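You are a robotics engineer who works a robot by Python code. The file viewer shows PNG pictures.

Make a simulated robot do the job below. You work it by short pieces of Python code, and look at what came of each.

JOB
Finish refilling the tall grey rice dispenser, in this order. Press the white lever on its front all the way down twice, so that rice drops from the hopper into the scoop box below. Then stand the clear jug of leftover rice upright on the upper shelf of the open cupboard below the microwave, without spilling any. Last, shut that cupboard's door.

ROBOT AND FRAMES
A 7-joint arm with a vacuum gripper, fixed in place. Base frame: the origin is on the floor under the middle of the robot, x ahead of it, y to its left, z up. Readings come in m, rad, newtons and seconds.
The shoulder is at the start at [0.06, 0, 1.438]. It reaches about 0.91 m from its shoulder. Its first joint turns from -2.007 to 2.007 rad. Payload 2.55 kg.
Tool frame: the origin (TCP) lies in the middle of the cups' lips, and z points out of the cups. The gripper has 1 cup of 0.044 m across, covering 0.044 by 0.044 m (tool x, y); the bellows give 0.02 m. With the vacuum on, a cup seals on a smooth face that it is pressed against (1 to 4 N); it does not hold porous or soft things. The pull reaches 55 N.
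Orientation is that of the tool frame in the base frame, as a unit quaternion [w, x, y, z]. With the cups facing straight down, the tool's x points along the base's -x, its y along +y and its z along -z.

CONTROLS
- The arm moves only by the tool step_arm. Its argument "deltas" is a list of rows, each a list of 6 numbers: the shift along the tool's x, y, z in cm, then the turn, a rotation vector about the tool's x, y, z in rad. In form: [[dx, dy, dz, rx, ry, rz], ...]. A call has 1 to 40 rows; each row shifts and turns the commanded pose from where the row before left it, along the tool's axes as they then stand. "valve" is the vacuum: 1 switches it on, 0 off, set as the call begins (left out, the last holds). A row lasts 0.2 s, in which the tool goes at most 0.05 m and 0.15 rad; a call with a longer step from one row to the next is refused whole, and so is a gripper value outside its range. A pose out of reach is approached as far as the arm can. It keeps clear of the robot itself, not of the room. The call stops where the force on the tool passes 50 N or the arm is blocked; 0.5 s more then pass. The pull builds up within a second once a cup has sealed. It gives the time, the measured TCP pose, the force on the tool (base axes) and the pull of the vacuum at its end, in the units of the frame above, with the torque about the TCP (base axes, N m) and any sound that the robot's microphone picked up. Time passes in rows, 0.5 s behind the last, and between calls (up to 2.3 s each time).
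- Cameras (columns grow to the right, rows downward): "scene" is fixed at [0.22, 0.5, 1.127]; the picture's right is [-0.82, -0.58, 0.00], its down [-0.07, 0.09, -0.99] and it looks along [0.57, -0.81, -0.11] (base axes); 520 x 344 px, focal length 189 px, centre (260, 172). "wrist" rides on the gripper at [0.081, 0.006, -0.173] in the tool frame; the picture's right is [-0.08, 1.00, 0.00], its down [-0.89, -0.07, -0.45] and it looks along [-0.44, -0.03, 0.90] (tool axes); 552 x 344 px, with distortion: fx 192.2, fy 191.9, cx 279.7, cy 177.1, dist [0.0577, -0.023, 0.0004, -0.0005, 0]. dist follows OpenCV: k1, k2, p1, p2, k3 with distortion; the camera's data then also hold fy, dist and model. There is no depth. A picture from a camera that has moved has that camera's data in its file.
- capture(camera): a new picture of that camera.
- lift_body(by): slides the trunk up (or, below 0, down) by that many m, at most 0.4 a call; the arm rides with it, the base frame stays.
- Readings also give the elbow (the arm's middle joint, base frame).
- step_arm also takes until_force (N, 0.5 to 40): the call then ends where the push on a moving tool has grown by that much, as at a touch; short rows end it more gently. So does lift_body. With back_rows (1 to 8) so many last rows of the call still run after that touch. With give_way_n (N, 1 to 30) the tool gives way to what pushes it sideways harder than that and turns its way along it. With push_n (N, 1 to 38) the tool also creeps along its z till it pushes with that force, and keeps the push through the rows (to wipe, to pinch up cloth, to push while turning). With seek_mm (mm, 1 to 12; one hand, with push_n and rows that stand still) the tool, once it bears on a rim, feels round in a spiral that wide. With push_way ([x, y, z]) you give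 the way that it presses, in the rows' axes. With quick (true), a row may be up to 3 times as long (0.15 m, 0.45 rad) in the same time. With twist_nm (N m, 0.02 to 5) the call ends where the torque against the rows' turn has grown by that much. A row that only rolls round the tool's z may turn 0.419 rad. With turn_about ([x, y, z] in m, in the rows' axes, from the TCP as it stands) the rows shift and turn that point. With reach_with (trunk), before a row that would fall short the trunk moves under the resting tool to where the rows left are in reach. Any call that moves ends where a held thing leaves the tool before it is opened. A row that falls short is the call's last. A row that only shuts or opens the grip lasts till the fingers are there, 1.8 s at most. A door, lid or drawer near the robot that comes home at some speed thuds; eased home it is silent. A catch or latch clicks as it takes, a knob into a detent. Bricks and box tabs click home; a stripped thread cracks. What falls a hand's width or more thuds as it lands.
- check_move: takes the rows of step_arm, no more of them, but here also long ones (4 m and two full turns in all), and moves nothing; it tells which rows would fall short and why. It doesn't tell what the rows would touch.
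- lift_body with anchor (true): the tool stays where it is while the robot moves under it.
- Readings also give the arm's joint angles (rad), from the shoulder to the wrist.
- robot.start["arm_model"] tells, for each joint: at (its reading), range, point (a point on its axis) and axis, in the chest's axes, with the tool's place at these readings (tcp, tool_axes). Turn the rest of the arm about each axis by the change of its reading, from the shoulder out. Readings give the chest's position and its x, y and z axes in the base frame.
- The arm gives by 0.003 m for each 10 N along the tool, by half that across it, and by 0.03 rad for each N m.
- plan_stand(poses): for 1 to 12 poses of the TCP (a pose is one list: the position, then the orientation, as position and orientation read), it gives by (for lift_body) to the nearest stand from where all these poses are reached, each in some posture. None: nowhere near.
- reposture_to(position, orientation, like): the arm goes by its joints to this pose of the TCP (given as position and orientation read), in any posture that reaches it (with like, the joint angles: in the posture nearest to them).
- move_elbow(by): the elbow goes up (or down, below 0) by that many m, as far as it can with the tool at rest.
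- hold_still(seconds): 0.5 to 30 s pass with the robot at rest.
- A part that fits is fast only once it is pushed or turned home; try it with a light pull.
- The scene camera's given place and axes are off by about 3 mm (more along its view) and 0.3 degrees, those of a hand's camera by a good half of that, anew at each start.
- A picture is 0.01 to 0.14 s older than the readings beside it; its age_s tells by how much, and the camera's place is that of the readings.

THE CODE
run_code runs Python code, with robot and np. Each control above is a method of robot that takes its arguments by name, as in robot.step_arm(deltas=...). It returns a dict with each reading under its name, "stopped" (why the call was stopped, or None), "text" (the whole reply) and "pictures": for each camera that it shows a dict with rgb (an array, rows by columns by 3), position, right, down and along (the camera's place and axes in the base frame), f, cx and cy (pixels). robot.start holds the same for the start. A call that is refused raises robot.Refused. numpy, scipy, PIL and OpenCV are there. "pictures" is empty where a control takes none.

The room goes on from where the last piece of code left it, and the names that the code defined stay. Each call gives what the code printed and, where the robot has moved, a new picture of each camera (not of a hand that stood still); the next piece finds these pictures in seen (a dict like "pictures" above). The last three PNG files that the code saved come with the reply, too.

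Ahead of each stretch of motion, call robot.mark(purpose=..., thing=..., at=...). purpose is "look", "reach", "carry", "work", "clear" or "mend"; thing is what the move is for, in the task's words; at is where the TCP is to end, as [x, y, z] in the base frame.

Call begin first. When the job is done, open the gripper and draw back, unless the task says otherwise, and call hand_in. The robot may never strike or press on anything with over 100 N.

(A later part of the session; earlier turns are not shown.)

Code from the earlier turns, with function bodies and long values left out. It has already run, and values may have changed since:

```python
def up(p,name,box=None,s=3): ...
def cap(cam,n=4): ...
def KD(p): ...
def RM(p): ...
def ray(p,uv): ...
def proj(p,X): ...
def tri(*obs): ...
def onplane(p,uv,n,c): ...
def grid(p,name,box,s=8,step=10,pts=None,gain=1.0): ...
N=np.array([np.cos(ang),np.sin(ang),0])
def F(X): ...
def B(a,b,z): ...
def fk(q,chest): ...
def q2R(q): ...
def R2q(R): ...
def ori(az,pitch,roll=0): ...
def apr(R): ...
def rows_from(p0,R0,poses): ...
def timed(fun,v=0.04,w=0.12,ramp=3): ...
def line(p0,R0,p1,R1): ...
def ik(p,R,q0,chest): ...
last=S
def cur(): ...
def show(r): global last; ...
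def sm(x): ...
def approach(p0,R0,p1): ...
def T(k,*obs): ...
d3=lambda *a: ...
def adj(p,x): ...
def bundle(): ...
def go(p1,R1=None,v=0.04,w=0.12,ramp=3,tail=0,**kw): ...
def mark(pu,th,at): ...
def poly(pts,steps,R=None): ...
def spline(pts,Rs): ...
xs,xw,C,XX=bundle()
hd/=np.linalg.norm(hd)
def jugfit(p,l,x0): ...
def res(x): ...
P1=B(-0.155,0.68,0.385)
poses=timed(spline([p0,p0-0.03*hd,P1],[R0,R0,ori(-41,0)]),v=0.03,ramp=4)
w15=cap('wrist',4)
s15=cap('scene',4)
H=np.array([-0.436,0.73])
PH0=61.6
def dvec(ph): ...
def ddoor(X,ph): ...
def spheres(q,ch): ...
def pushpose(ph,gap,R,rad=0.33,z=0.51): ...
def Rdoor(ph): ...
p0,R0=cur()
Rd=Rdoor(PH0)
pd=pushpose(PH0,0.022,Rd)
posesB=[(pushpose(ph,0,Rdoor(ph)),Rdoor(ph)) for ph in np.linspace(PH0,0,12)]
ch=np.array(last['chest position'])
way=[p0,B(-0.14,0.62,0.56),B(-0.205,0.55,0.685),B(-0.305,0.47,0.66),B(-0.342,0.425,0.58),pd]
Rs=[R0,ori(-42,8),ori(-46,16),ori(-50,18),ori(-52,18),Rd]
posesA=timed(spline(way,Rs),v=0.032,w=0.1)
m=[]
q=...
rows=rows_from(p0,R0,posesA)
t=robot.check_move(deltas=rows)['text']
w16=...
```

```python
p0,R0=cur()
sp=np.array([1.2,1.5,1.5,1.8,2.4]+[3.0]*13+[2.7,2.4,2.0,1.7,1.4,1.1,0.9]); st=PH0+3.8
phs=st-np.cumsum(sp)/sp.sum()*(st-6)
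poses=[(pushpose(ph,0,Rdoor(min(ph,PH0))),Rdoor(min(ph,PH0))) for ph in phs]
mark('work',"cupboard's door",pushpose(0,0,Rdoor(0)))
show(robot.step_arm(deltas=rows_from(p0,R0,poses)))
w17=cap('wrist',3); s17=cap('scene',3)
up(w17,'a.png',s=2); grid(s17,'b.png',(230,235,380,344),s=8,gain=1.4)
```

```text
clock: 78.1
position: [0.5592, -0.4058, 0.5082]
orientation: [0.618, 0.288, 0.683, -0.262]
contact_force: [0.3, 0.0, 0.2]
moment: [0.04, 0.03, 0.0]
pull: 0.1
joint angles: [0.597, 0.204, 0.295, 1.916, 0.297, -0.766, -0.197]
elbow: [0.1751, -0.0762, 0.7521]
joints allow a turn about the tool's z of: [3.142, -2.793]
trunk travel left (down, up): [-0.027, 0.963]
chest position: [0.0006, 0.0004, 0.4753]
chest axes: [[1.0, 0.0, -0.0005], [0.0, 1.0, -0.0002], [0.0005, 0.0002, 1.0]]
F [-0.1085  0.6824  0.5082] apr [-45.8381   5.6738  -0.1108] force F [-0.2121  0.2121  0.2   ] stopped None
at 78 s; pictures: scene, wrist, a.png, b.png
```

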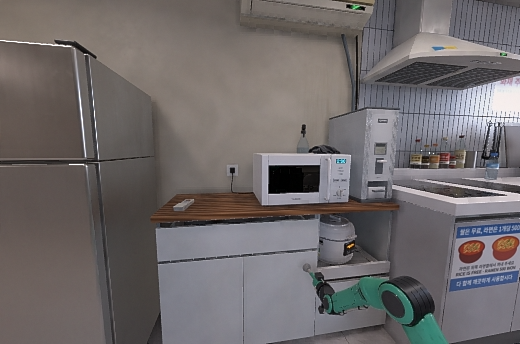

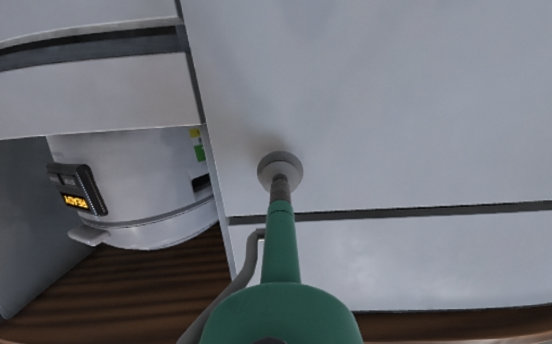

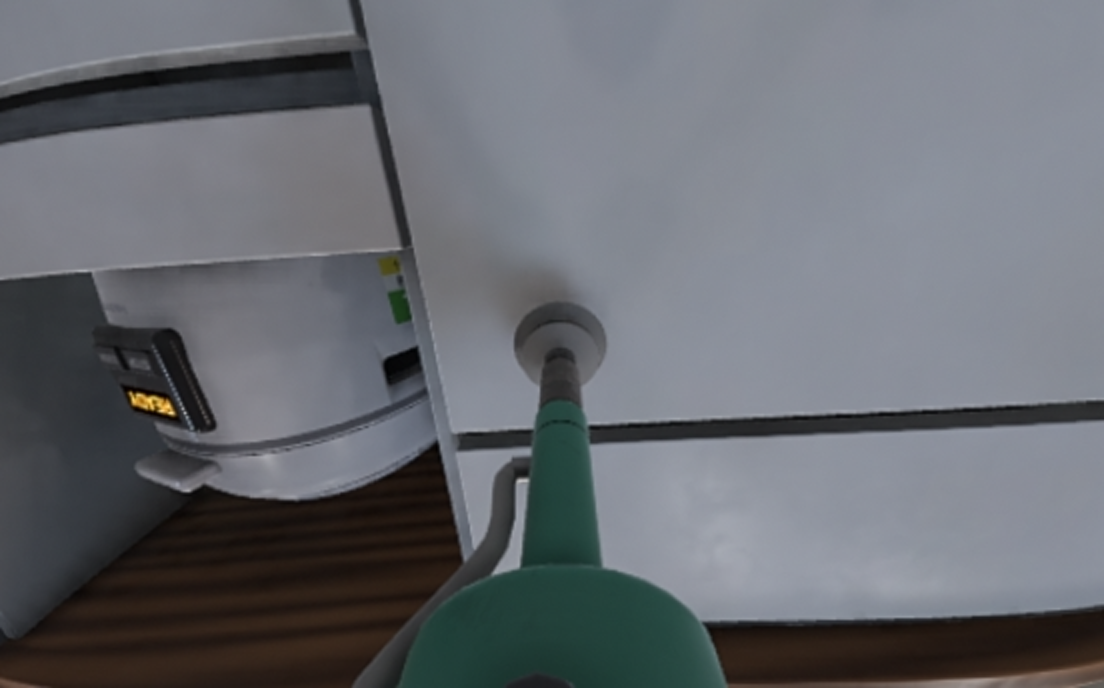

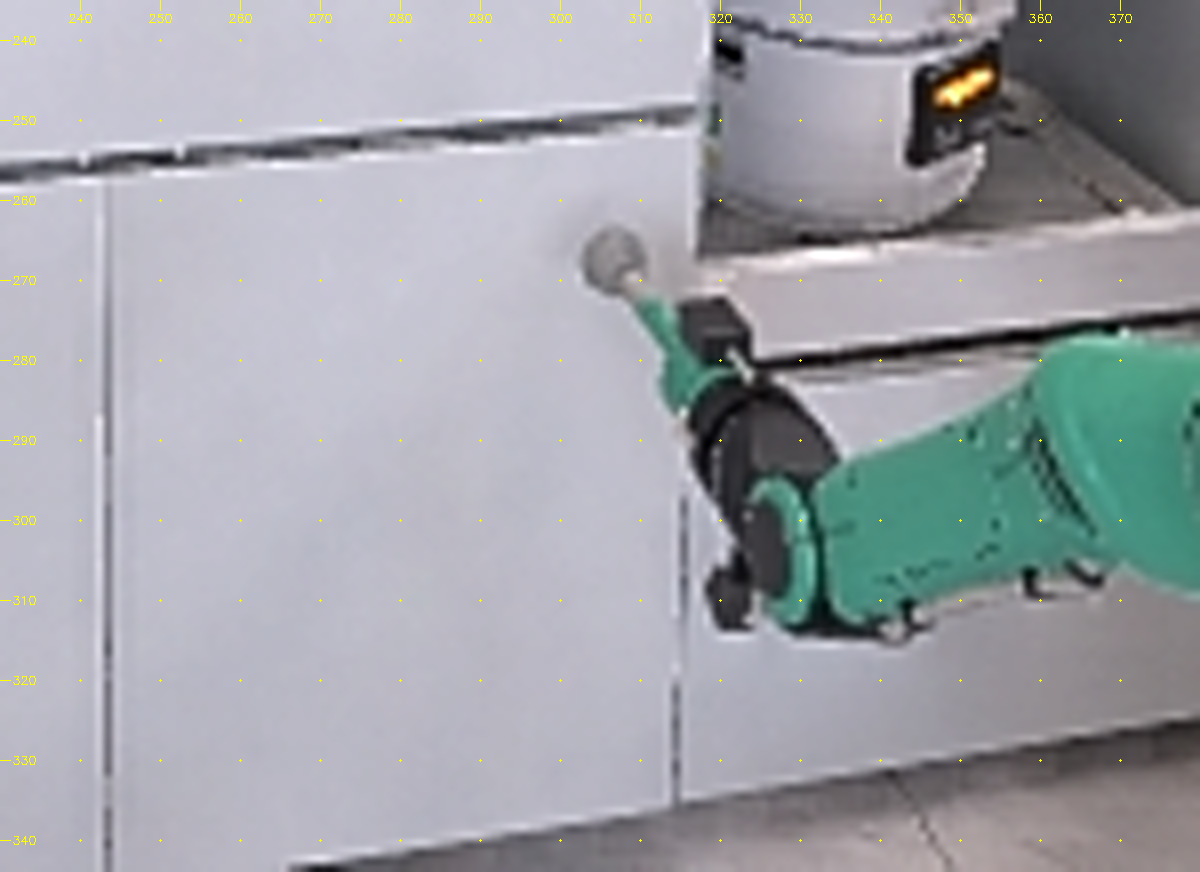

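```python
c=adj(w17,xw); g=w17['rgb'].astype(float).mean(2)
for u in (232,240,250,310,350,400,450,500,545):
    col=g[195:232,u-1:u+2].mean(1); d=np.diff(col); i=d.argmin(); j=i+d[i:].argmax()
    sub=lambda k:(np.abs(d[k-1:k+2])@np.arange(k-1,k+2))/np.abs(d[k-1:k+2]).sum()+196
    print(u,'door top',F(onplane(c,(u+.5,sub(i)),N,0.72)),'drawer bottom',F(onplane(c,(u+.5,sub(j)),N,0.72)))
c=adj(w16,xw); g=w16['rgb'].astype(float).mean(2)
for u in (352,380,410,450):
    col=g[170:192,u-1:u+2].mean(1); d=np.diff(col); i=d.argmin(); j=i+d[i:].argmax()
    sub=lambda k:(np.abs(d[k-1:k+2])@np.arange(k-1,k+2))/np.abs(d[k-1:k+2]).sum()+171
    print(u,'left door top',F(onplane(c,(u+.5,sub(i)),N,0.72)),'drawer bottom',F(onplane(c,(u+.5,sub(j)),N,0.72)))
```

```text
232 door top [-0.0427  0.72    0.5771] drawer bottom [-0.0405  0.72    0.5911]
240 door top [-0.053   0.72    0.5774] drawer bottom [-0.0511  0.72    0.5906]
250 door top [-0.0659  0.72    0.5771] drawer bottom [-0.0642  0.72    0.5906]
310 door top [-0.1422  0.72    0.5768] drawer bottom [-0.1419  0.72    0.5904]
350 door top [-0.1913  0.72    0.5768] drawer bottom [-0.1919  0.72    0.59  ]
400 door top [-0.2499  0.72    0.5765] drawer bottom [-0.2518  0.72    0.5905]
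450 door top [-0.306   0.72    0.5767] drawer bottom [-0.3089  0.72    0.5904]
500 door top [-0.3608  0.72    0.5763] drawer bottom [-0.3648  0.72    0.5897]
545 door top [-0.4119  0.72    0.5758] drawer bottom [-0.4172  0.72    0.5896]
352 left door top [-0.4559  0.72    0.5791] drawer bottom [-0.4557  0.72    0.5921]
380 left door top [-0.5187  0.72    0.5787] drawer bottom [-0.5188  0.72    0.5921]
410 left door top [-0.5822  0.72    0.5794] drawer bottom [-0.5825  0.72    0.5921]
450 left door top [-0.6616  0.72    0.5782] drawer bottom [-0.6623  0.72    0.5915]
at 78 s; pictures: none, as the robot has not moved
```

```python
tg=B(-0.11,0.58,0.52)
mark('clear',"cupboard's door",tg)
go(tg,v=0.03,valve=0)
se=cap('scene',4); up(se,'a.png',(140,90,440,344),4)
```

```text
clock: 80.0
position: [0.4876, -0.3323, 0.5195]
orientation: [0.617, 0.288, 0.683, -0.263]
contact_force: [0.0, -0.3, -0.7]
moment: [-0.01, -0.01, 0.01]
pull: 0.1
joint angles: [0.524, -0.099, 0.337, 2.258, 0.37, -0.857, -0.222]
elbow: [0.1091, -0.0282, 0.7775]
joints allow a turn about the tool's z of: [3.142, -2.793]
trunk travel left (down, up): [-0.027, 0.963]
chest position: [-0.0002, 0.0007, 0.4781]
chest axes: [[1.0, 0.0, 0.0], [0.0, 1.0, -0.0006], [0.0, 0.0006, 1.0]]
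F [-0.1098  0.5798  0.5195] apr [-45.9501   5.7188  -0.2228] force F [ 0.2121  0.2121 -0.7   ] stopped None
at 80 s; pictures: scene, wrist, a.png
```

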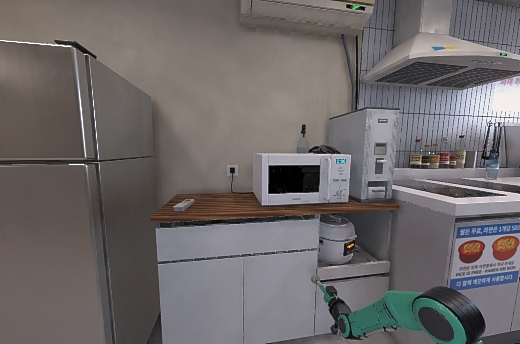

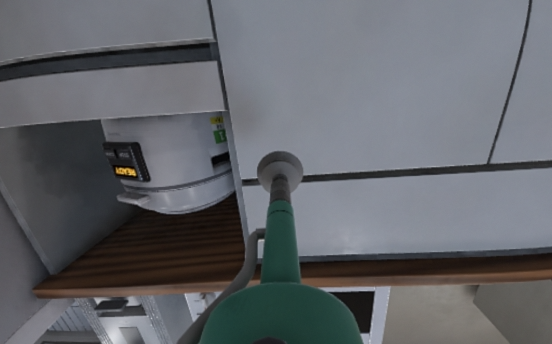

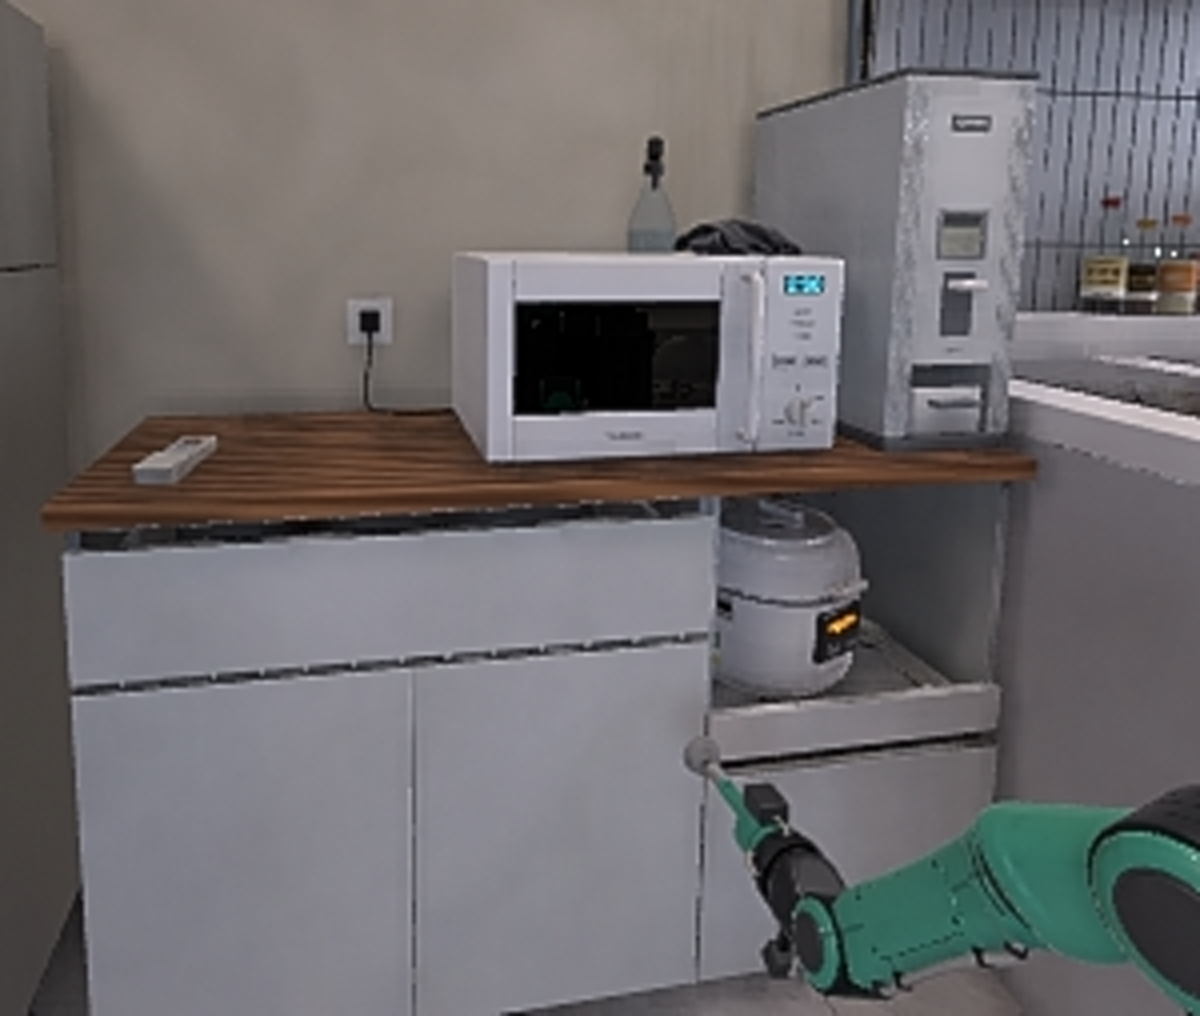

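Request:
hand_in()

```text
Handed in.
```

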